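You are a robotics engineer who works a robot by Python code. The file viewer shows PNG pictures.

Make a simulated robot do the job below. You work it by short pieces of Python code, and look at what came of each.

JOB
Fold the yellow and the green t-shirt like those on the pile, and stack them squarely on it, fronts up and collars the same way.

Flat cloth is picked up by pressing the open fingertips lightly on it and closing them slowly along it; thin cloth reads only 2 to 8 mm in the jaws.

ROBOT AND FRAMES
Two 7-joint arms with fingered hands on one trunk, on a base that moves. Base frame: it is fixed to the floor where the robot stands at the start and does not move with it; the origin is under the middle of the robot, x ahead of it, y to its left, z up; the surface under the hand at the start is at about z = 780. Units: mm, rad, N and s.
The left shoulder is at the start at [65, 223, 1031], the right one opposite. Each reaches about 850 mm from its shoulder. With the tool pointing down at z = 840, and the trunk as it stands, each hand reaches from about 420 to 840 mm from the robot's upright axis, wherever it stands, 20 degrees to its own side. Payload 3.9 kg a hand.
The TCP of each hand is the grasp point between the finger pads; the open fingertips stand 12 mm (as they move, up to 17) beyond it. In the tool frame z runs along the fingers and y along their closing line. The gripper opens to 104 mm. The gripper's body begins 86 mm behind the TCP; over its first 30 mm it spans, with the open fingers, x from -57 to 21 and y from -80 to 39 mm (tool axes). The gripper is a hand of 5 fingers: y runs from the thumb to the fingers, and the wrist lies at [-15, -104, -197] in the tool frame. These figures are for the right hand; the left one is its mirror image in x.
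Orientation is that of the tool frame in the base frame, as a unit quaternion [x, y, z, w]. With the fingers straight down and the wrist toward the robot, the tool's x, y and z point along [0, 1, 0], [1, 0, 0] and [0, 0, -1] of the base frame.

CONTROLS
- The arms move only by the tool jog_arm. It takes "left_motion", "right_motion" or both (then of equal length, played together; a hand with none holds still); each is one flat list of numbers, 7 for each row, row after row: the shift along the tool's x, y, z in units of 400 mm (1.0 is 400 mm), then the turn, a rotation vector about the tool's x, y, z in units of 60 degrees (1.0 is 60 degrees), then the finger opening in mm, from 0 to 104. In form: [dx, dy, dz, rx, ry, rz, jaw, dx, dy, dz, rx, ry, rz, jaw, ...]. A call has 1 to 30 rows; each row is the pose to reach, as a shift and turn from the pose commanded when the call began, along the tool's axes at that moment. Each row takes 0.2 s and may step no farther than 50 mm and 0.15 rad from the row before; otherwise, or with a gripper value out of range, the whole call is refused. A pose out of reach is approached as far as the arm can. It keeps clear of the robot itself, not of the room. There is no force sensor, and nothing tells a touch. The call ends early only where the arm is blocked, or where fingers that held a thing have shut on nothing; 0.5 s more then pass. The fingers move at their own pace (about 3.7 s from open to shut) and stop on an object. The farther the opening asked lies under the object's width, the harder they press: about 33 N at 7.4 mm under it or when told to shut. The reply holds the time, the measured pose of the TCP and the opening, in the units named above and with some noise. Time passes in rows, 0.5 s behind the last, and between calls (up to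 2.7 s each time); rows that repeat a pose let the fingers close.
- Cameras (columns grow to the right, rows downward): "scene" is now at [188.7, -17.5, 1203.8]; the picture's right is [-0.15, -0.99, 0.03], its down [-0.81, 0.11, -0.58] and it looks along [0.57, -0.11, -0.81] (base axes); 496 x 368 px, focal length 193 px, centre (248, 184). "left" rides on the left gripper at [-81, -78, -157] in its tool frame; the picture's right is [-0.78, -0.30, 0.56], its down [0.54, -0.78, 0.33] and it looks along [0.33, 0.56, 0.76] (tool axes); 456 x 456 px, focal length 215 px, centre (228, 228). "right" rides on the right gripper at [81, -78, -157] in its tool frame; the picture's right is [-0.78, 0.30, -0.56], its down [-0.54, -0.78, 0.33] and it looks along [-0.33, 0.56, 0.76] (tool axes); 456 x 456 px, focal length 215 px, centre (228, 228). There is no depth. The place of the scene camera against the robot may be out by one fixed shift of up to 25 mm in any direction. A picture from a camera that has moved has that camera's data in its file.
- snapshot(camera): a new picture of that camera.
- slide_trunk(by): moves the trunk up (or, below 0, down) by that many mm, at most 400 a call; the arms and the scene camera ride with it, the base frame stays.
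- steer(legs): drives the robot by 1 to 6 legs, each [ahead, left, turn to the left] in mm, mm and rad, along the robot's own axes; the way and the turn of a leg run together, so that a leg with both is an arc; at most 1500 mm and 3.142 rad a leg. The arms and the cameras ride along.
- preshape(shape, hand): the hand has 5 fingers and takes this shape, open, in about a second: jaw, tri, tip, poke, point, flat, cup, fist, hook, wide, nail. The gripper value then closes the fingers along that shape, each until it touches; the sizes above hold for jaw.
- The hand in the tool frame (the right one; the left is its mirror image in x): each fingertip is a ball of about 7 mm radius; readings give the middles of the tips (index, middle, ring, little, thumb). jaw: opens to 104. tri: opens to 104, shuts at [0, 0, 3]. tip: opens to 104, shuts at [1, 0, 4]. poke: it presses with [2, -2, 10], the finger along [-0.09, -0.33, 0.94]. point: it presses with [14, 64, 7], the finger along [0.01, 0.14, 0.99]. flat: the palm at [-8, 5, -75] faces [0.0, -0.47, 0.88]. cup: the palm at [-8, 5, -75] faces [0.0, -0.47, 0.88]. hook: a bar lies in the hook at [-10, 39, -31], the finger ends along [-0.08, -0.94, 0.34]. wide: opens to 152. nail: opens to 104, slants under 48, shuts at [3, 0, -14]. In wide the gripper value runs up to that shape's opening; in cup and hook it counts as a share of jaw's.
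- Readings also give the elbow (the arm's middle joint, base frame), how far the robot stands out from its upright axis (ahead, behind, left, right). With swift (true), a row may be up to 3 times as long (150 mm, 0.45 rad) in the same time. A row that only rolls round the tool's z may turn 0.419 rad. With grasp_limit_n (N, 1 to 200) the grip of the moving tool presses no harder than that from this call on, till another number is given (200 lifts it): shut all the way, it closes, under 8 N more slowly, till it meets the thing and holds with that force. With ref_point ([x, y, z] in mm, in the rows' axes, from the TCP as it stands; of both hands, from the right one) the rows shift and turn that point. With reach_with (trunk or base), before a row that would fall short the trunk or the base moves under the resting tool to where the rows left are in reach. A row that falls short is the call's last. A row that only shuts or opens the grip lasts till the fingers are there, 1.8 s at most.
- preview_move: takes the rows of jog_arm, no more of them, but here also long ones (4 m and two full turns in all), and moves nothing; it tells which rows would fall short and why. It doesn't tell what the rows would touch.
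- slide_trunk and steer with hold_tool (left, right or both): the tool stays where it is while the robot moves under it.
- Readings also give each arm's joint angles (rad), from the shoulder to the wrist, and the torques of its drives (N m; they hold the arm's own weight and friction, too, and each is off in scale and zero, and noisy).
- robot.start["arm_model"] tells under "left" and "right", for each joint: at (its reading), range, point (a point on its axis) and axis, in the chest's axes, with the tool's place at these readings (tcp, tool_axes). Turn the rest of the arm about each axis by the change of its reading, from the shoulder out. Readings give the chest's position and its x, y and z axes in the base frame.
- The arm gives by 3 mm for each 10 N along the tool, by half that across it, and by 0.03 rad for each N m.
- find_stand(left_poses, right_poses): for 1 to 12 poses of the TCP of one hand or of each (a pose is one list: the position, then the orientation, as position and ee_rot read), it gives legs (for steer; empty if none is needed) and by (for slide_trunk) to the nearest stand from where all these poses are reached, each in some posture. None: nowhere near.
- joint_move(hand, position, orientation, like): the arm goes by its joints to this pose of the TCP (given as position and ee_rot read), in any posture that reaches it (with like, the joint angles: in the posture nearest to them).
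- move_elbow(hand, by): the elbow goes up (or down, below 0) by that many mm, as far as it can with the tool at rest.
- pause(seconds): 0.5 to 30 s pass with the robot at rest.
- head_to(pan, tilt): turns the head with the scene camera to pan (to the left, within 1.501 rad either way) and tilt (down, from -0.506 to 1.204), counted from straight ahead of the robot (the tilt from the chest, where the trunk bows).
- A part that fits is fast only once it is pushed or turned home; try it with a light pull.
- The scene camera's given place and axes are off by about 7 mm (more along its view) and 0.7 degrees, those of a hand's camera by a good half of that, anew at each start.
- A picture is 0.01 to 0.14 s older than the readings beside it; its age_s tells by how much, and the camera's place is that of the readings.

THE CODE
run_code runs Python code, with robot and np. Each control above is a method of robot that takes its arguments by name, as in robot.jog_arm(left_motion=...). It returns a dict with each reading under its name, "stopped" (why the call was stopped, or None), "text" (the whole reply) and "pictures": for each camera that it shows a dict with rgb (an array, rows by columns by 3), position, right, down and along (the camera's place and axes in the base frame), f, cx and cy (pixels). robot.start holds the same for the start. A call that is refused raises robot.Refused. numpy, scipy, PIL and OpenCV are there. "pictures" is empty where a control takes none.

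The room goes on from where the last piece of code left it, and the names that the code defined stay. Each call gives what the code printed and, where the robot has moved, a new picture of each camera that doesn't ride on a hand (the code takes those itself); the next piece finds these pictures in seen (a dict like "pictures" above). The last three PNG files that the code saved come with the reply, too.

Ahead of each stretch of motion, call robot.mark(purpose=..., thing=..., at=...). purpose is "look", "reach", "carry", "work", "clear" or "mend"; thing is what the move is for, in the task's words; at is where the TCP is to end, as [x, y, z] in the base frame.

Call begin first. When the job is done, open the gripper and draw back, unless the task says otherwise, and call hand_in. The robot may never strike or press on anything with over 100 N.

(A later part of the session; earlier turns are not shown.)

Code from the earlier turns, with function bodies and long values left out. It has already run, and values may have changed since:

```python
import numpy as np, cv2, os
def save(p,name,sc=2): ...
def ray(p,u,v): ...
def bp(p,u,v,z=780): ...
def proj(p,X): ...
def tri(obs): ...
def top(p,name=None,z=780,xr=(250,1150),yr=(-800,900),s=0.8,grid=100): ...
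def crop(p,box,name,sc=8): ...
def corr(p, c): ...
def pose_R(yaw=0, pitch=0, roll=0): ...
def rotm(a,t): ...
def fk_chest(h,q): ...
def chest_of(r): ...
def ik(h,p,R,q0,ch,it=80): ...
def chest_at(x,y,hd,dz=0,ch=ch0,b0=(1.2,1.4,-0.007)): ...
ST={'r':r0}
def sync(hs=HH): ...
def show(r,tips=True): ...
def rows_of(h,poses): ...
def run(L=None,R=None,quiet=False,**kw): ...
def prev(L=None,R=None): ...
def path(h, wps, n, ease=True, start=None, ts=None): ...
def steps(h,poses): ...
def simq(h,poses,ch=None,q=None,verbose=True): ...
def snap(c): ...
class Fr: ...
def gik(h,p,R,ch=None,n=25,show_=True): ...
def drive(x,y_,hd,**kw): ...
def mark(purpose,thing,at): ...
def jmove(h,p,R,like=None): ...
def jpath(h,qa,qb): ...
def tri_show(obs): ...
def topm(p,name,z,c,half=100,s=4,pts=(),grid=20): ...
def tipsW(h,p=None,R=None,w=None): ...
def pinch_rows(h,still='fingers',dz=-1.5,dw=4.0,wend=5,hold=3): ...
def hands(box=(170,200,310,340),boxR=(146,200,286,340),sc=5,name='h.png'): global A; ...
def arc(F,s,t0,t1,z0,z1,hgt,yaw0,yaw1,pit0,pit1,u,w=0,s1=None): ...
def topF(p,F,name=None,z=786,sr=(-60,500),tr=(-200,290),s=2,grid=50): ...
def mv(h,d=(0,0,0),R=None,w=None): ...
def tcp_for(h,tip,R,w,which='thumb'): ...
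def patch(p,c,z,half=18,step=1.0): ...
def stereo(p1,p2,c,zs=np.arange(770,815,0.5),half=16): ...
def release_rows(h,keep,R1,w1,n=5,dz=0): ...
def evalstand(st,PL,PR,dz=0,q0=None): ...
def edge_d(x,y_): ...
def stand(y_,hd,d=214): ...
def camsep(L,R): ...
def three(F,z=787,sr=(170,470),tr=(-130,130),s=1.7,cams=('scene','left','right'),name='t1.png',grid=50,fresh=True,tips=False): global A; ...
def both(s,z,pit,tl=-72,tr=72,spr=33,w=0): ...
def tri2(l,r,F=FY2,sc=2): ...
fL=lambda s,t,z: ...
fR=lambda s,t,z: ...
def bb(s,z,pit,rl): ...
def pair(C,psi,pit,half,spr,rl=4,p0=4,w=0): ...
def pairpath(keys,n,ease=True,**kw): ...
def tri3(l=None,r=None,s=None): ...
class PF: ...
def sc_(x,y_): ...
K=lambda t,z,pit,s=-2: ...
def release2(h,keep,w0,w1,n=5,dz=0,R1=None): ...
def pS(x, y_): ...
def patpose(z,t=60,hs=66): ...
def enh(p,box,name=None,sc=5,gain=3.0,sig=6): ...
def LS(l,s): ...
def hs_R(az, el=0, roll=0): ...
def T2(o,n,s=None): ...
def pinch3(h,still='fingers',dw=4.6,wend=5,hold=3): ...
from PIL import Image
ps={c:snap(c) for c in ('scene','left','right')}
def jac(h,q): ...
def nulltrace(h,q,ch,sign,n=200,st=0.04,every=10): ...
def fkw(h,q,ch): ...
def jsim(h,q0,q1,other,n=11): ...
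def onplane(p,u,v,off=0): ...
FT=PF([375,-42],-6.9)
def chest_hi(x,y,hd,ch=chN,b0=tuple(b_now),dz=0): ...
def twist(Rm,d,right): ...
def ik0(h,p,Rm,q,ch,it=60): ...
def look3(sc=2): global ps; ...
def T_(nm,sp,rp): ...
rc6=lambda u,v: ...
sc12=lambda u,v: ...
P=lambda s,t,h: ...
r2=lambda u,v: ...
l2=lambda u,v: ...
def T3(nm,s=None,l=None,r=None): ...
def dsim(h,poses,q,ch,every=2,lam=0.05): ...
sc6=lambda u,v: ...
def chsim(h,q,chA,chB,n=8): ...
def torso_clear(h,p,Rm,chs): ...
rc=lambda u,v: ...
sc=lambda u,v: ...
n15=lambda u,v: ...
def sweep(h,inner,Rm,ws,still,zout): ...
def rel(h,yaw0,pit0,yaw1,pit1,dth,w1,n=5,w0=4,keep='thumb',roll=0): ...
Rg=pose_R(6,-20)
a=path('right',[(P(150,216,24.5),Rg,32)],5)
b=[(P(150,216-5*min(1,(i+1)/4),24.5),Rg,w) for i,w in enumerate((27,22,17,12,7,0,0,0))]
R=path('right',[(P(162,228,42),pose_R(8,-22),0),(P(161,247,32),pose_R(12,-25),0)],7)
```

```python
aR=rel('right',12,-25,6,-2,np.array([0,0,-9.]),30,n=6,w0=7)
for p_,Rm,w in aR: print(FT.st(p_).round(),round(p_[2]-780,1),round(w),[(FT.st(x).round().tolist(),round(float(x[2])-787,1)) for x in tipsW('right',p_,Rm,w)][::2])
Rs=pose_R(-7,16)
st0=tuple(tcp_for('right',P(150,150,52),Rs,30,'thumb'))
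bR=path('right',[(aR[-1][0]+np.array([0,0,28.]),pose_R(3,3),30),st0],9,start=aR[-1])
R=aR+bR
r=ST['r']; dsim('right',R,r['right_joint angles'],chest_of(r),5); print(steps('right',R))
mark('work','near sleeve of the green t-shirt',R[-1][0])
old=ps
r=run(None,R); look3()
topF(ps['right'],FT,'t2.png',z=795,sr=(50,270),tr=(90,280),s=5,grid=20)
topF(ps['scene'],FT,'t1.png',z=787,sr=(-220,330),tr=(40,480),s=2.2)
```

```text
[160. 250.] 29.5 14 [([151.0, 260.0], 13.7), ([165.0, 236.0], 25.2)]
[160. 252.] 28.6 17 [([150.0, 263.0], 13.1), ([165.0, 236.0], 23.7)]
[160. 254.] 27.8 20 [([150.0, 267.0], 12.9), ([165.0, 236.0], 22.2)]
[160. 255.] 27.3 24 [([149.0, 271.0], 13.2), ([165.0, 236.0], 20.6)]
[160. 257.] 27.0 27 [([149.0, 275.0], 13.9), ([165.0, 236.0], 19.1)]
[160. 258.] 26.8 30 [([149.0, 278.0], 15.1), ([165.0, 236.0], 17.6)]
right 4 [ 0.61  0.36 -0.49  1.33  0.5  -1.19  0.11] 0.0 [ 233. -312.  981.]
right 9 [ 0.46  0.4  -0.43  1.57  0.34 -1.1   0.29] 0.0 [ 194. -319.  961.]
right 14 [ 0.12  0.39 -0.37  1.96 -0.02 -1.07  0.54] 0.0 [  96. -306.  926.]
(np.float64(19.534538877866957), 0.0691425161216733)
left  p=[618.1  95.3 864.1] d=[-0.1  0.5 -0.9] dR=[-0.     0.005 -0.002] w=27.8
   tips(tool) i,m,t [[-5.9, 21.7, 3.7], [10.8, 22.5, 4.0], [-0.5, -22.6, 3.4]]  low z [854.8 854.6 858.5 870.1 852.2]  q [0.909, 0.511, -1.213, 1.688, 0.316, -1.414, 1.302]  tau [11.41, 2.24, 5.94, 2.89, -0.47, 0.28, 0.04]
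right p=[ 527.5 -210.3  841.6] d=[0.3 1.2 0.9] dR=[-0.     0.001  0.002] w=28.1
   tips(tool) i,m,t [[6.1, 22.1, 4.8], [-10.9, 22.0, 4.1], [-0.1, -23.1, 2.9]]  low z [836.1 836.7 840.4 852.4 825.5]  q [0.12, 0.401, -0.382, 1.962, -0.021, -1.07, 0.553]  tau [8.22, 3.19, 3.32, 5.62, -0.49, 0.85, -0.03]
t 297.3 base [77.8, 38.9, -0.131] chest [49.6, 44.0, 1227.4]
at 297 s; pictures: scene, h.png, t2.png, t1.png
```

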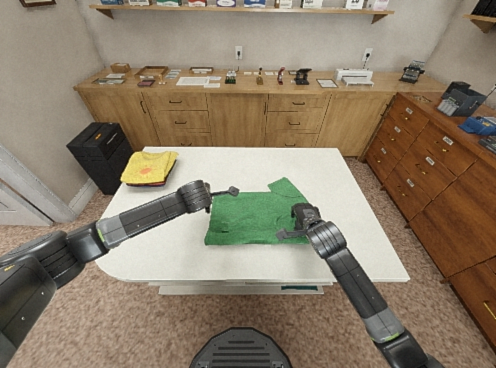

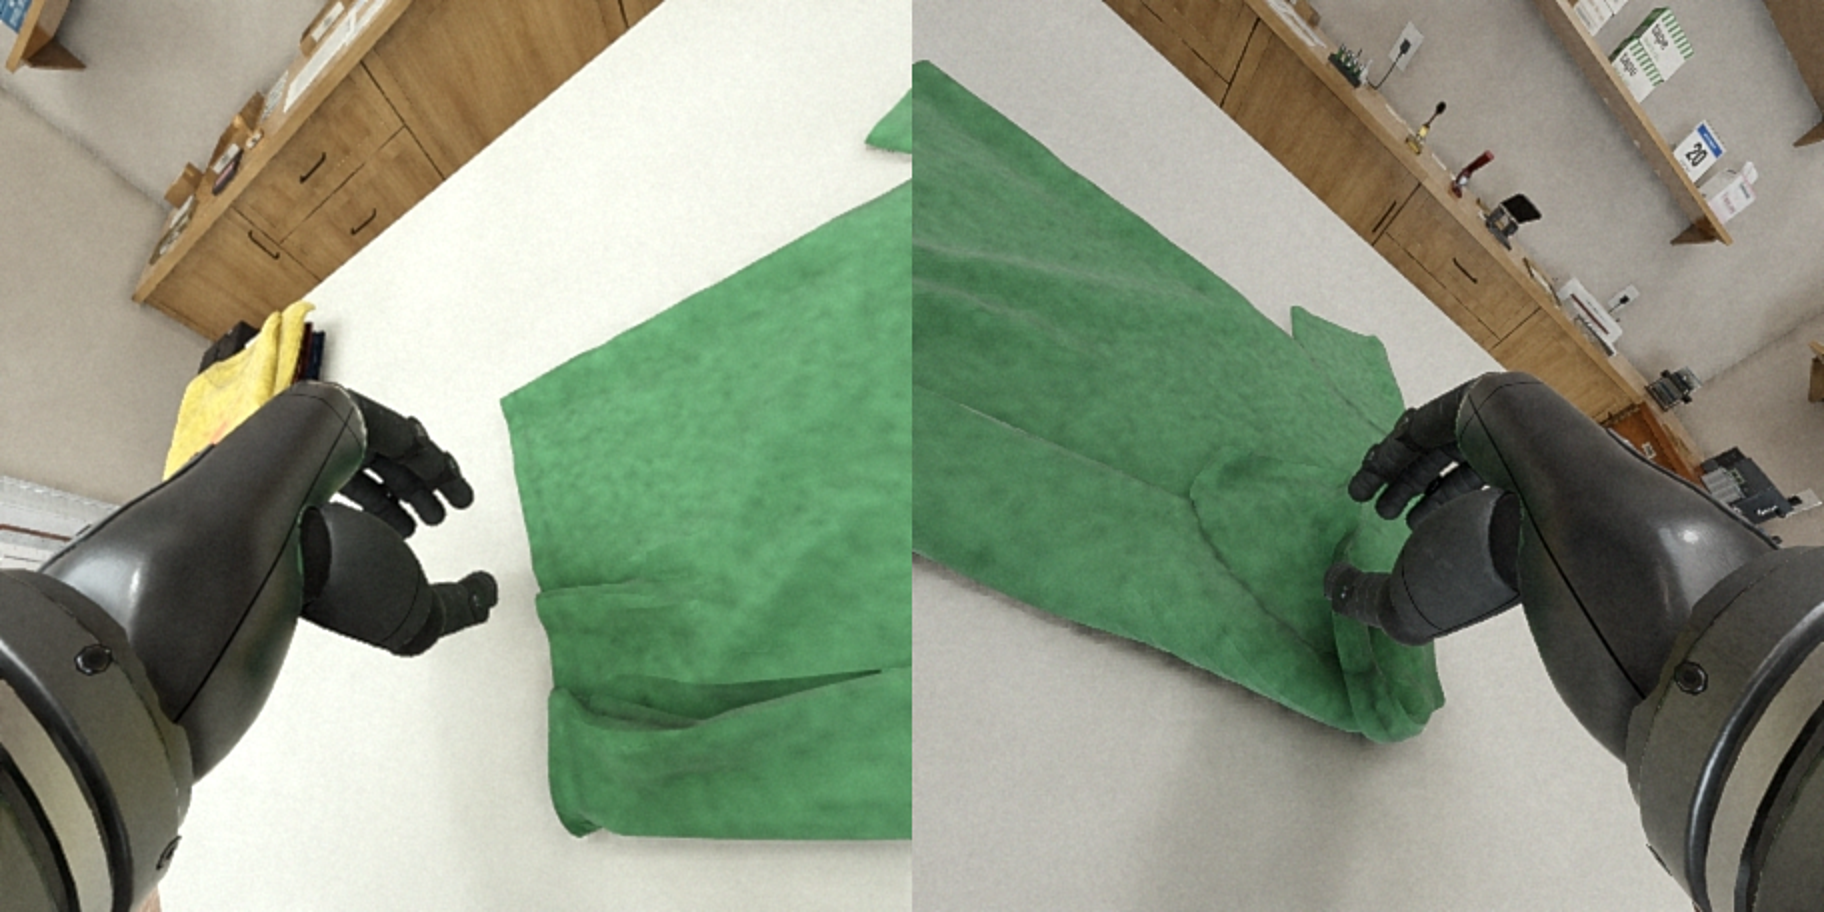

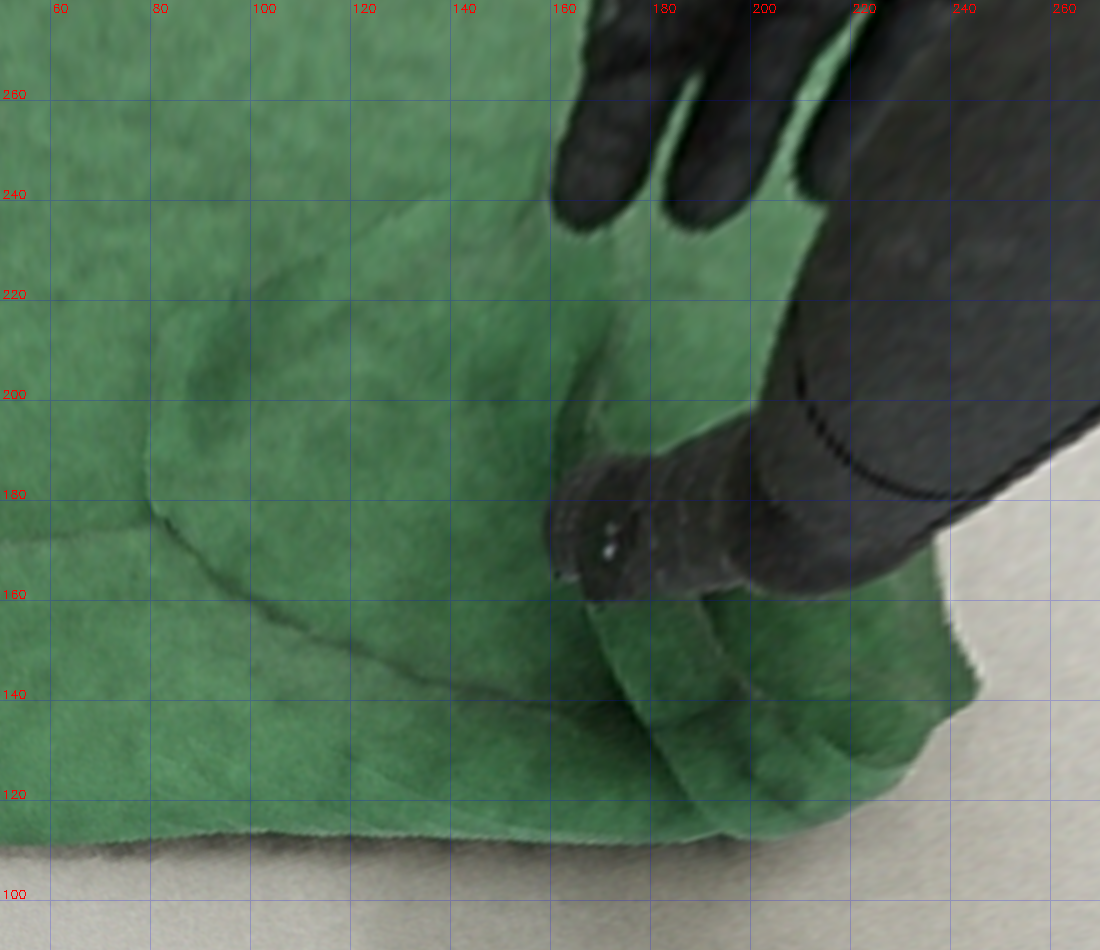

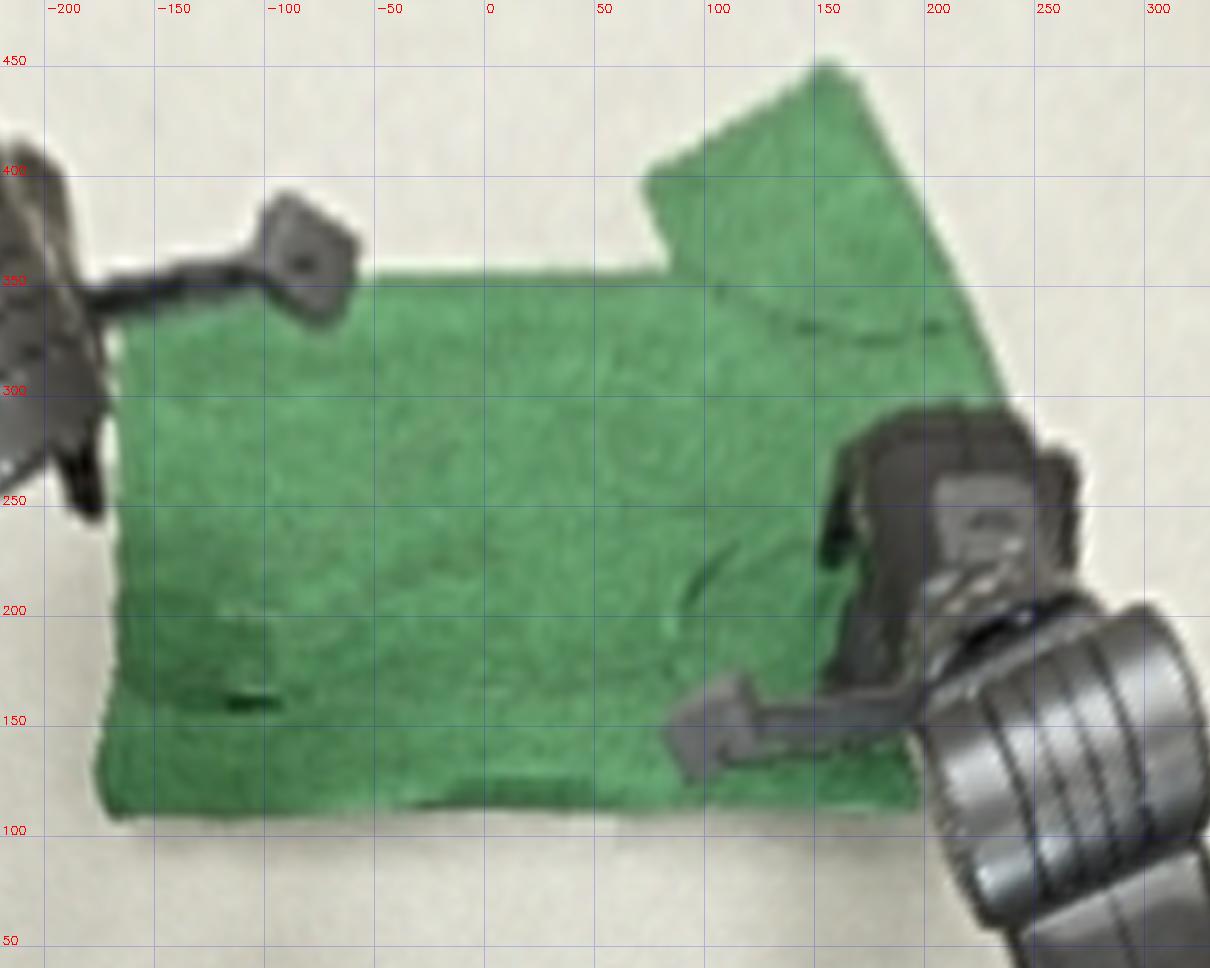

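```python
r=ST['r']; ch0=chest_of(r)
RgR=pose_R(27,-4); RgL=pose_R(-5,-4)
nrm=np.array([-0.56,0.83]); e78=np.array([138.,441.])
inR=P(*(e78-nrm*32),0); inL=P(-146,319,0)
pinR=sweep('right',inR,RgR,(32,),'thumb',786.5)[0]; pinL=sweep('left',inL,RgL,(32,),'thumb',786.5)[0]
print(FT.st(pinR[0]),FT.st(pinL[0]))
for sb,tb in ((-45,-218),(0,-218),(-45,-240)):
    b=FT.p(sb,tb,0); c=chest_hi(b[0],b[1],-0.12,ch=ch0,b0=tuple(r['robot x, y, heading']))
    print(sb,tb)
    dsim('right',path('right',[pinR,(P(140,286,130),pose_R(-5,12),0),(P(140,150,28),pose_R(-32,27),0)],18,start=pinR),[0.8,0.3,-0.55,1.0,0.6,-1.3,0],c,3)
    dsim('left',path('left',[pinL,(P(-146,240,24),pose_R(-8,27),0)],6,start=pinL),r['left_joint angles'],c,3)
```

```text
[142.5 434.5] [-146.8  343.1]
-45 -218
right 2 [ 0.87  0.25 -0.53  0.8   0.78 -0.99 -0.43] 0.0 [ 392. -293. 1033.]
right 5 [ 0.63  0.41 -0.49  1.43  0.56 -1.13  0.07] 0.0 [ 324. -334.  991.]
right 8 [ 0.39  0.45 -0.43  1.94  0.22 -1.31  0.49] 0.0 [ 260. -341.  958.]
right 11 [ 0.15  0.41 -0.45  2.15 -0.16 -1.34  0.73] 0.0 [ 195. -320.  929.]
right 14 [-0.08  0.34 -0.52  2.16 -0.6  -1.27  0.97] 0.0 [ 125. -288.  915.]
right 17 [-0.23  0.28 -0.57  2.06 -0.92 -1.2   1.21] 0.0 [  81. -263.  914.]
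left 2 [ 0.86  0.46 -1.29  1.5   0.28 -1.12  1.19] 0.0 [ 443.  352. 1031.]
left 5 [ 0.59  0.6  -1.38  1.85 -0.45 -1.18  1.56] 0.0 [376. 401. 995.]
0 -218
right 2 [ 0.88  0.18 -0.56  0.8   0.72 -0.98 -0.34] 0.0 [ 393. -316. 1032.]
right 5 [ 0.65  0.33 -0.54  1.43  0.47 -1.15  0.14] 0.0 [ 331. -355.  987.]
right 8 [ 0.43  0.36 -0.51  1.92  0.12 -1.36  0.54] 0.0 [ 272. -358.  951.]
right 11 [ 0.21  0.32 -0.57  2.11 -0.26 -1.41  0.77] 0.0 [ 210. -339.  923.]
right 14 [-0.01  0.28 -0.67  2.11 -0.68 -1.36  1.02] 0.0 [ 144. -315.  909.]
right 17 [-0.13  0.24 -0.73  2.   -0.97 -1.33  1.26] 0.0 [ 104. -298.  907.]
left 2 [ 0.84  0.57 -1.26  1.54  0.32 -1.06  1.15] 0.0 [ 427.  340. 1038.]
left 5 [ 0.53  0.72 -1.3   1.89 -0.46 -1.09  1.55] 0.0 [ 351.  391. 1005.]
-45 -240
right 2 [ 0.99  0.19 -0.54  0.56  0.84 -0.92 -0.54] 0.0 [ 396. -273. 1061.]
right 5 [ 0.71  0.4  -0.54  1.32  0.59 -1.08  0.05] 0.0 [ 321. -330. 1004.]
right 8 [ 0.47  0.47 -0.48  1.85  0.25 -1.27  0.52] 0.0 [ 256. -344.  969.]
right 11 [ 0.24  0.43 -0.49  2.07 -0.13 -1.33  0.77] 0.0 [ 195. -327.  938.]
right 14 [ 0.01  0.37 -0.56  2.11 -0.55 -1.29  1.  ] 0.0 [ 130. -298.  918.]
right 17 [-0.13  0.31 -0.61  2.01 -0.86 -1.24  1.23] 0.0 [  88. -274.  913.]
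left 2 [ 0.89  0.42 -1.28  1.4   0.31 -1.07  1.16] 0.0 [ 429.  342. 1036.]
left 5 [ 0.62  0.58 -1.36  1.79 -0.42 -1.14  1.55] 0.0 [362. 397. 997.]
at 297 s; pictures: none, as the robot has not moved
```

```python
b3=FT.p(-45,-222,0)
mark('reach','far side of the green t-shirt',pinR[0])
r=drive(b3[0],b3[1],-0.125)
upz=np.array([0,0,32.])
L=path('left',[(pinL[0]+upz,RgL,32)],11); R=path('right',[(P(148,370,72),pose_R(15,4),31),(pinR[0]+upz,RgR,32)],11)
print(steps('left',L),steps('right',R))
r=run(L,R); look3()
topF(ps['left'],FT,'t1.png',z=784,sr=(-210,-70),tr=(280,400),s=6,grid=10)
topF(ps['right'],FT,'t2.png',z=784,sr=(50,210),tr=(340,490),s=6,grid=10)
```

```text
left  p=[700.3  88.7 863.3] d=[0. 0. 0.] dR=[0. 0. 0.] w=27.8
right p=[ 611.1 -217.7  840.8] d=[0. 0. 0.] dR=[0. 0. 0.] w=28.1
t 298.9 base [153.6, 34.1, -0.123] chest [132.4, 34.2, 1227.5]
(np.float64(6.52797813307951), 0.025413324109647785) (np.float64(20.31314568321322), 0.07679881336735489)
left  p=[732.6  63.6 824.2] d=[-0.7  1.1  0.1] dR=[ 0.001 -0.006  0.004] w=29.8
   tips(tool) i,m,t [[-5.7, 23.2, 4.2], [10.5, 22.9, 4.0], [0.2, -23.5, 2.7]]  low z [811.5 811.8 816.1 827.8 816. ]  q [0.955, 0.403, -1.215, 1.372, 0.508, -1.194, 1.019]  tau [12.12, 1.53, 5.91, 2.65, -0.24, 0.4, -0.03]
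right p=[ 788.7 -235.3  824.9] d=[-0.5  0.3  0.8] dR=[ 0.002  0.    -0.002] w=30.4
   tips(tool) i,m,t [[6.7, 23.3, 3.7], [-11.2, 23.0, 4.3], [-0.3, -24.0, 2.2]]  low z [812.6 812.  816.  828.2 817.4]  q [1.0, 0.218, -0.581, 0.635, 0.878, -1.0, -0.539]  tau [18.43, 1.53, 3.15, 5.33, 0.23, 0.54, 0.04]
t 302.3 base [153.4, 34.1, -0.123] chest [132.4, 34.2, 1227.5]
at 302 s; pictures: scene, h.png, t1.png, t2.png
```

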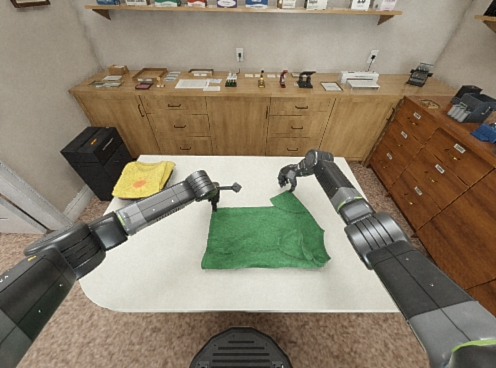

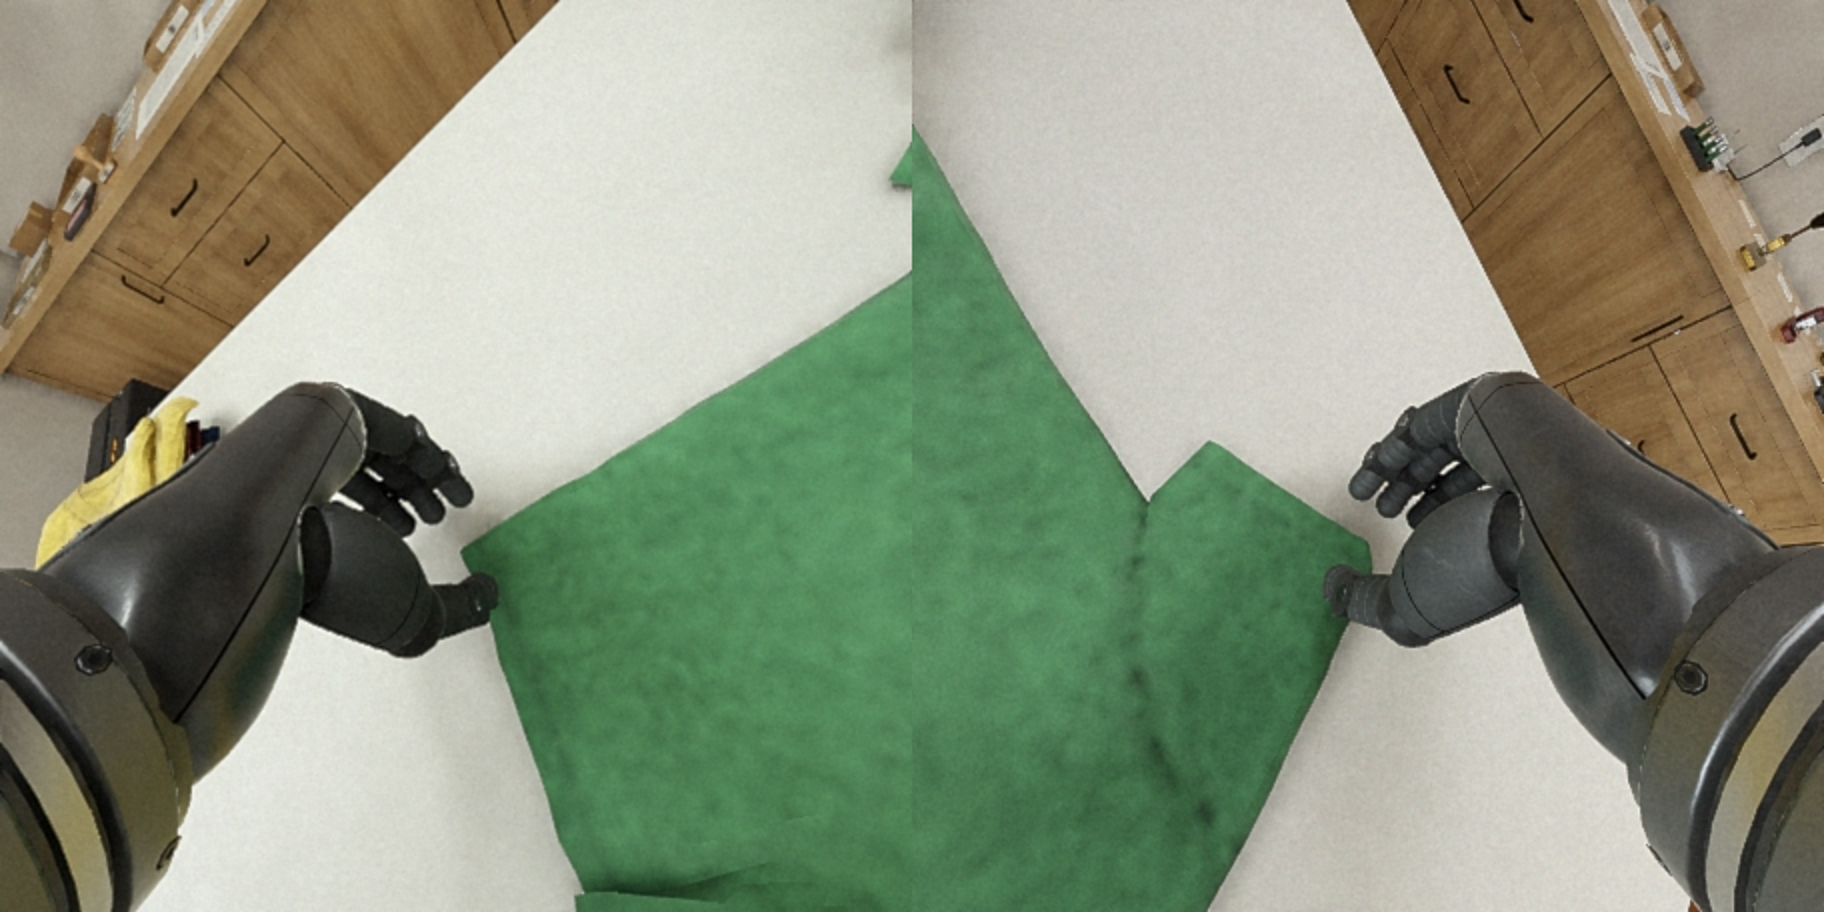

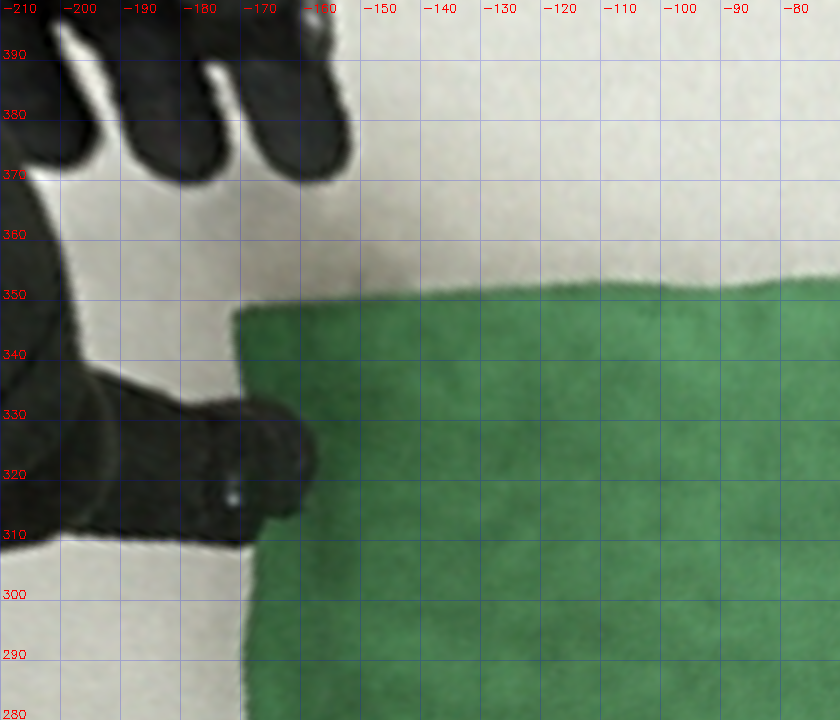

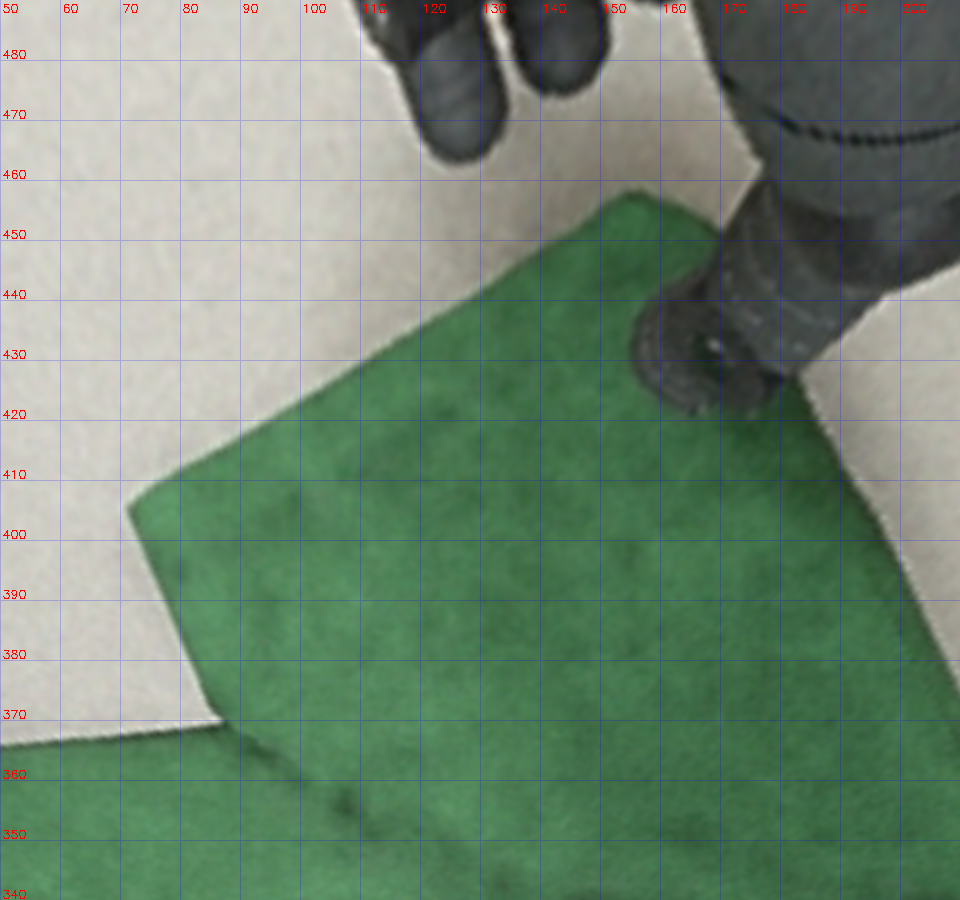

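```python
inR=P(*(np.array([138.,447.])-nrm*33),0); inL=P(-148,319,0)
ws=(32,28,24,20,16,12,8,4,0,0,0)
sR=sweep('right',inR,RgR,ws,'thumb',786.4); sL=sweep('left',inL,RgL,ws,'thumb',786.4)
R=path('right',[sR[0]],4)+sR; L=path('left',[sL[0]],4)+sL
for h,rows in (('left',sL),('right',sR)):
    for p_,Rm,w in rows[::4]: print(h,FT.st(p_).round(),round(p_[2]-780,1),round(w),[(FT.st(x).round().tolist(),round(float(x[2])-787,1)) for x in tipsW(h,p_,Rm,max(w,2))])
r=run(L,R,grasp_limit_n=12); look3()
im=np.hstack([ps['left']['rgb'][220:330,190:300],ps['right']['rgb'][220:330,156:266]])
Image.fromarray(np.clip((im/255.)**0.65*255,0,255).astype('uint8')).resize((1540,770),Image.BICUBIC).save('c1.png')
```

```text
left [-149.  343.] 12.0 32 [([-144.0, 366.0], -0.6), ([-160.0, 365.0], -0.6), ([-148.0, 319.0], 3.7)]
left [-148.  335.] 11.4 16 [([-143.0, 350.0], -0.6), ([-160.0, 350.0], -0.6), ([-148.0, 319.0], 2.6)]
left [-148.  328.] 10.9 0 [([-143.0, 336.0], -0.6), ([-160.0, 336.0], -0.6), ([-148.0, 319.0], 1.6)]
right [143. 440.] 12.0 32 [([125.0, 455.0], -0.6), ([140.0, 465.0], -0.6), ([156.0, 420.0], 3.7)]
right [148. 433.] 11.4 16 [([134.0, 442.0], -0.6), ([148.0, 451.0], -0.6), ([156.0, 420.0], 2.6)]
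right [151. 427.] 10.9 0 [([142.0, 430.0], -0.6), ([156.0, 440.0], -0.6), ([156.0, 420.0], 1.6)]
left  p=[717.2  66.3 792.3] d=[-1.4  0.5  1.4] dR=[-0.    -0.005  0.004] w=7.6
   tips(tool) i,m,t [[-5.2, 9.9, 2.8], [11.4, 8.4, 3.1], [-1.1, -4.5, 0.1]]  low z [781.9 781.7 784.7 796.3 785.5]  q [0.906, 0.41, -1.246, 1.37, 0.464, -1.143, 1.063]  tau [11.43, 1.8, 5.69, 2.33, -0.3, 0.24, -0.05]
right p=[ 780.9 -242.9  792.9] d=[-0.1  0.7  2. ] dR=[ 0.003 -0.002 -0.002] w=8.3
   tips(tool) i,m,t [[5.0, 10.1, 2.9], [-11.4, 8.1, 1.9], [1.3, -2.6, -0.2]]  low z [782.3 783.4 786.3 797.3 786.3]  q [0.972, 0.206, -0.56, 0.557, 0.899, -0.932, -0.618]  tau [16.71, 1.71, 1.87, 4.47, -0.11, 0.12, -0.01]
t 306.1 base [153.5, 34.1, -0.123] chest [131.8, 34.4, 1227.4]
at 306 s; pictures: scene, s.png, h.png, c1.png
```

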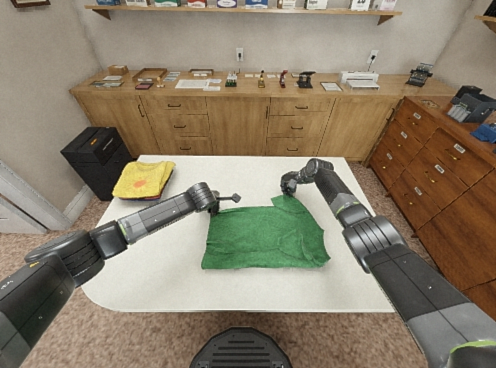

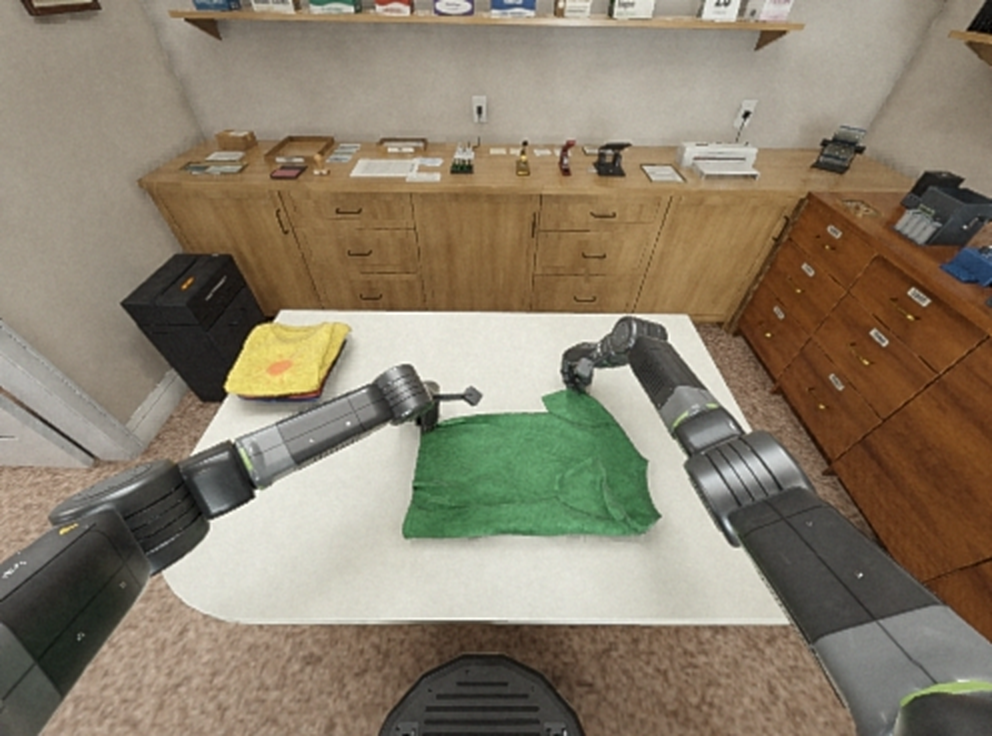

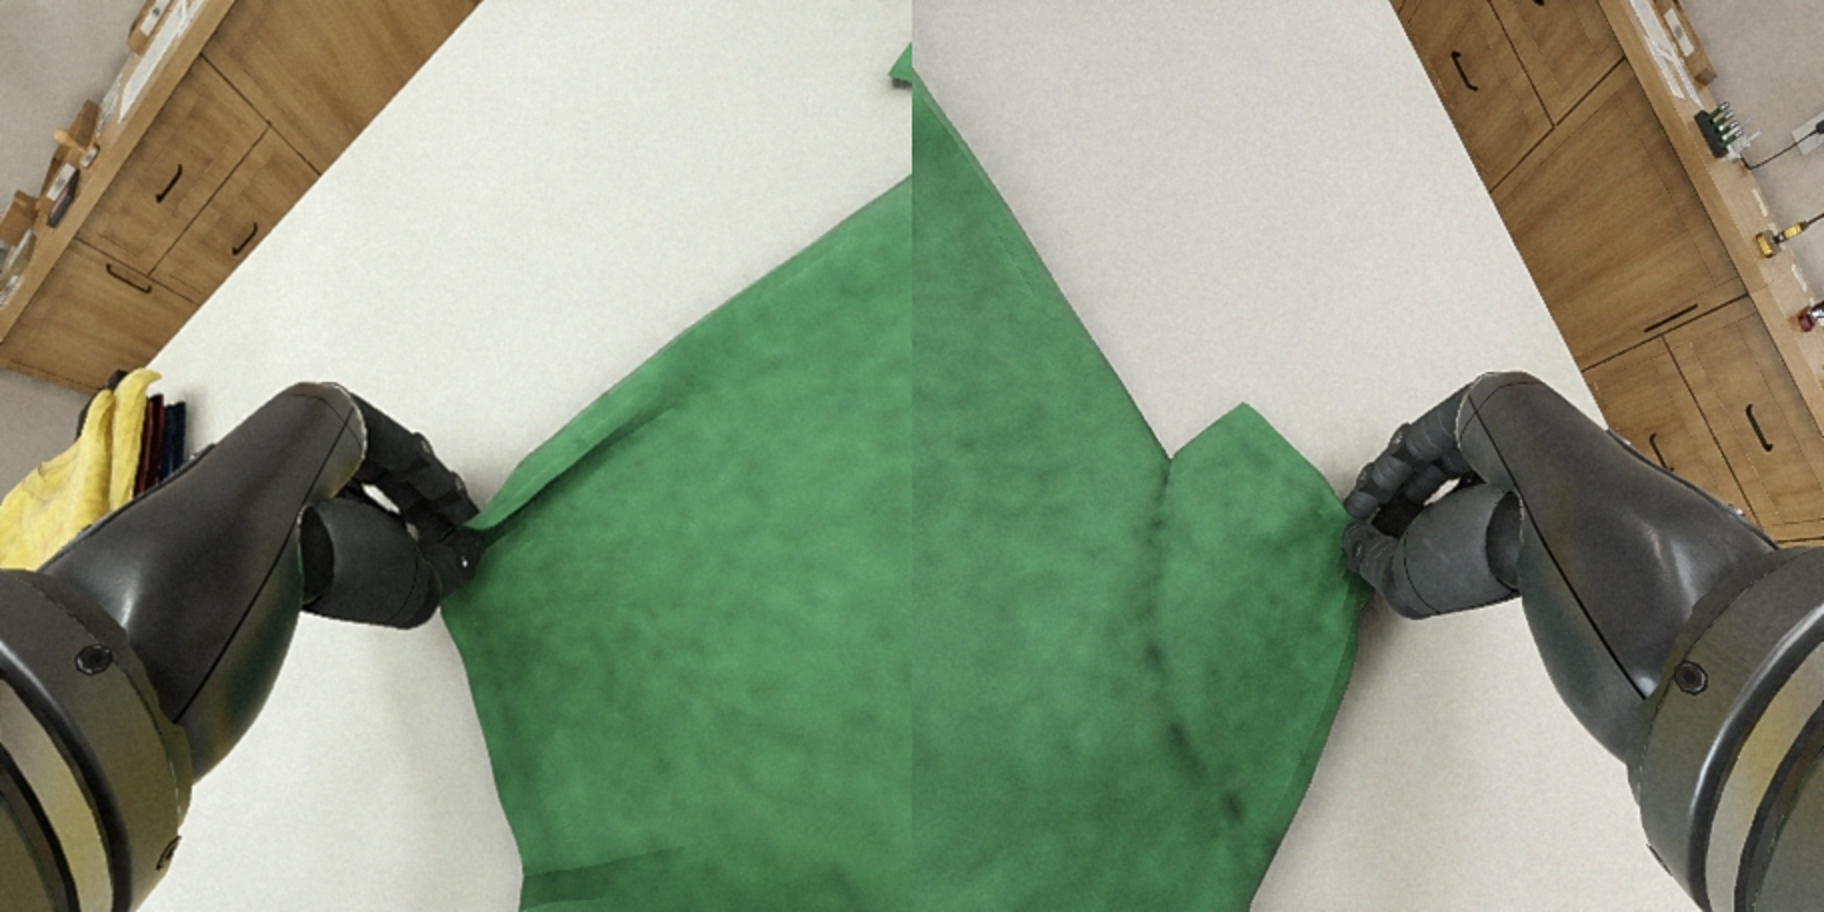

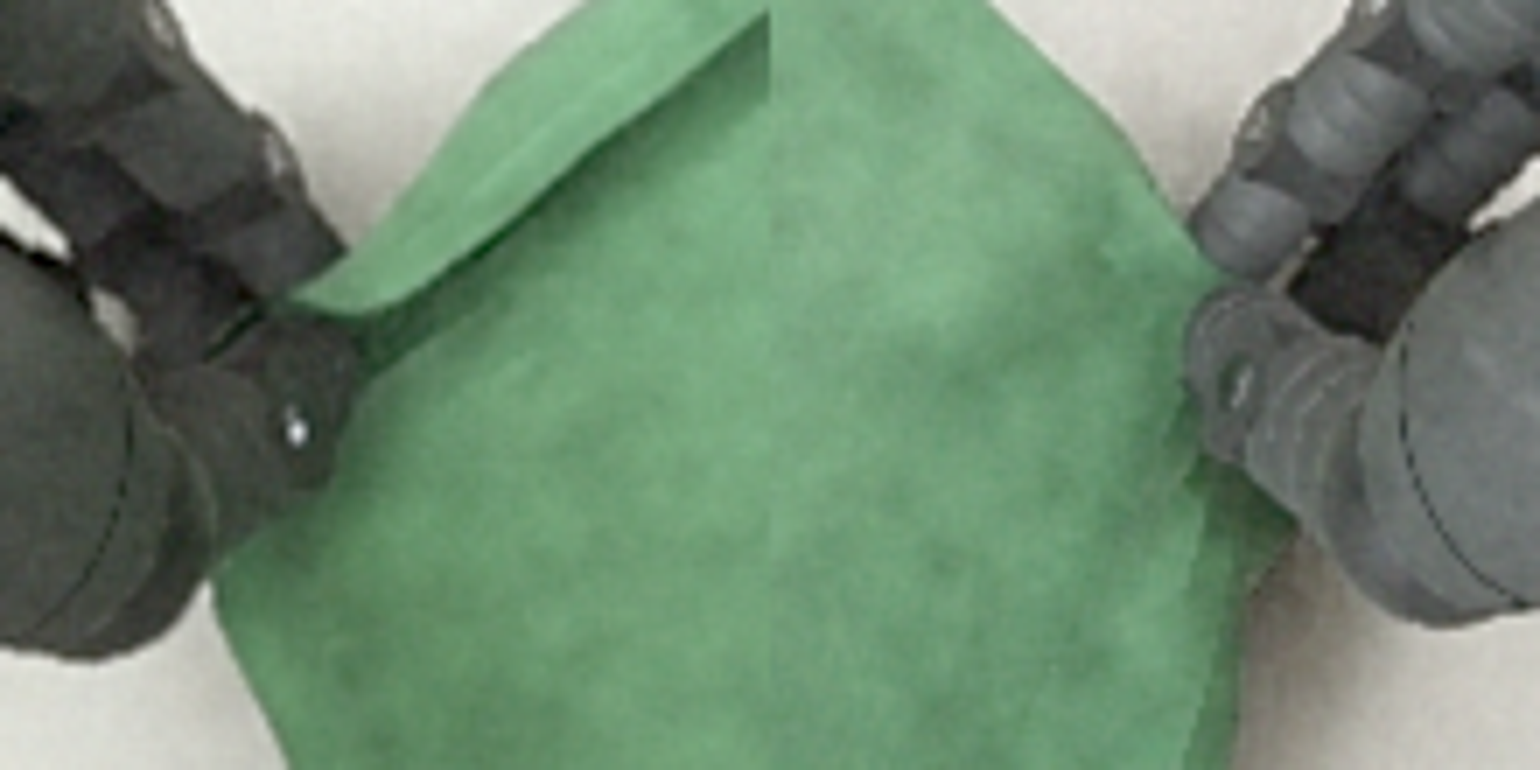

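```python
R=path('right',[(P(149,420,48),pose_R(22,0),0)],4); L=path('left',[(P(-148,330,17),pose_R(-6,-2),0)],4)
mark('work','far side of the green t-shirt',P(147,150,28))
r=run(L,R); look3()
im=np.hstack([ps['left']['rgb'][220:330,190:300],ps['right']['rgb'][220:330,156:266]])
Image.fromarray(np.clip((im/255.)**0.65*255,0,255).astype('uint8')).resize((1540,770),Image.BICUBIC).save('c1.png')
```

```text
left  p=[719.3  66.  797.4] d=[-1.1  0.7  0.4] dR=[0.001 0.002 0.003] w=7.8
   tips(tool) i,m,t [[-5.2, 9.9, 2.8], [11.4, 8.4, 3.1], [-1.1, -4.5, 0.1]]  low z [787.2 787.  790.  801.7 790.5]  q [0.904, 0.424, -1.248, 1.395, 0.44, -1.133, 1.065]  tau [12.99, 1.13, 5.47, 2.5, -0.19, 0.29, -0.02]
right p=[ 772.8 -240.4  828.3] d=[-1.3 -0.   0.3] dR=[-0.001 -0.004  0.   ] w=8.2
   tips(tool) i,m,t [[5.0, 10.1, 2.9], [-11.4, 8.1, 1.9], [-0.7, -2.7, 0.3]]  low z [818.4 819.5 822.2 833.3 821. ]  q [0.853, 0.309, -0.553, 0.925, 0.805, -0.991, -0.346]  tau [18.2, 1.29, 4.13, 5.15, 0.24, 0.62, -0.06]
t 307.7 base [153.5, 34.1, -0.123] chest [132.0, 34.1, 1227.4]
at 308 s; pictures: scene, s.png, h.png, c1.png
```

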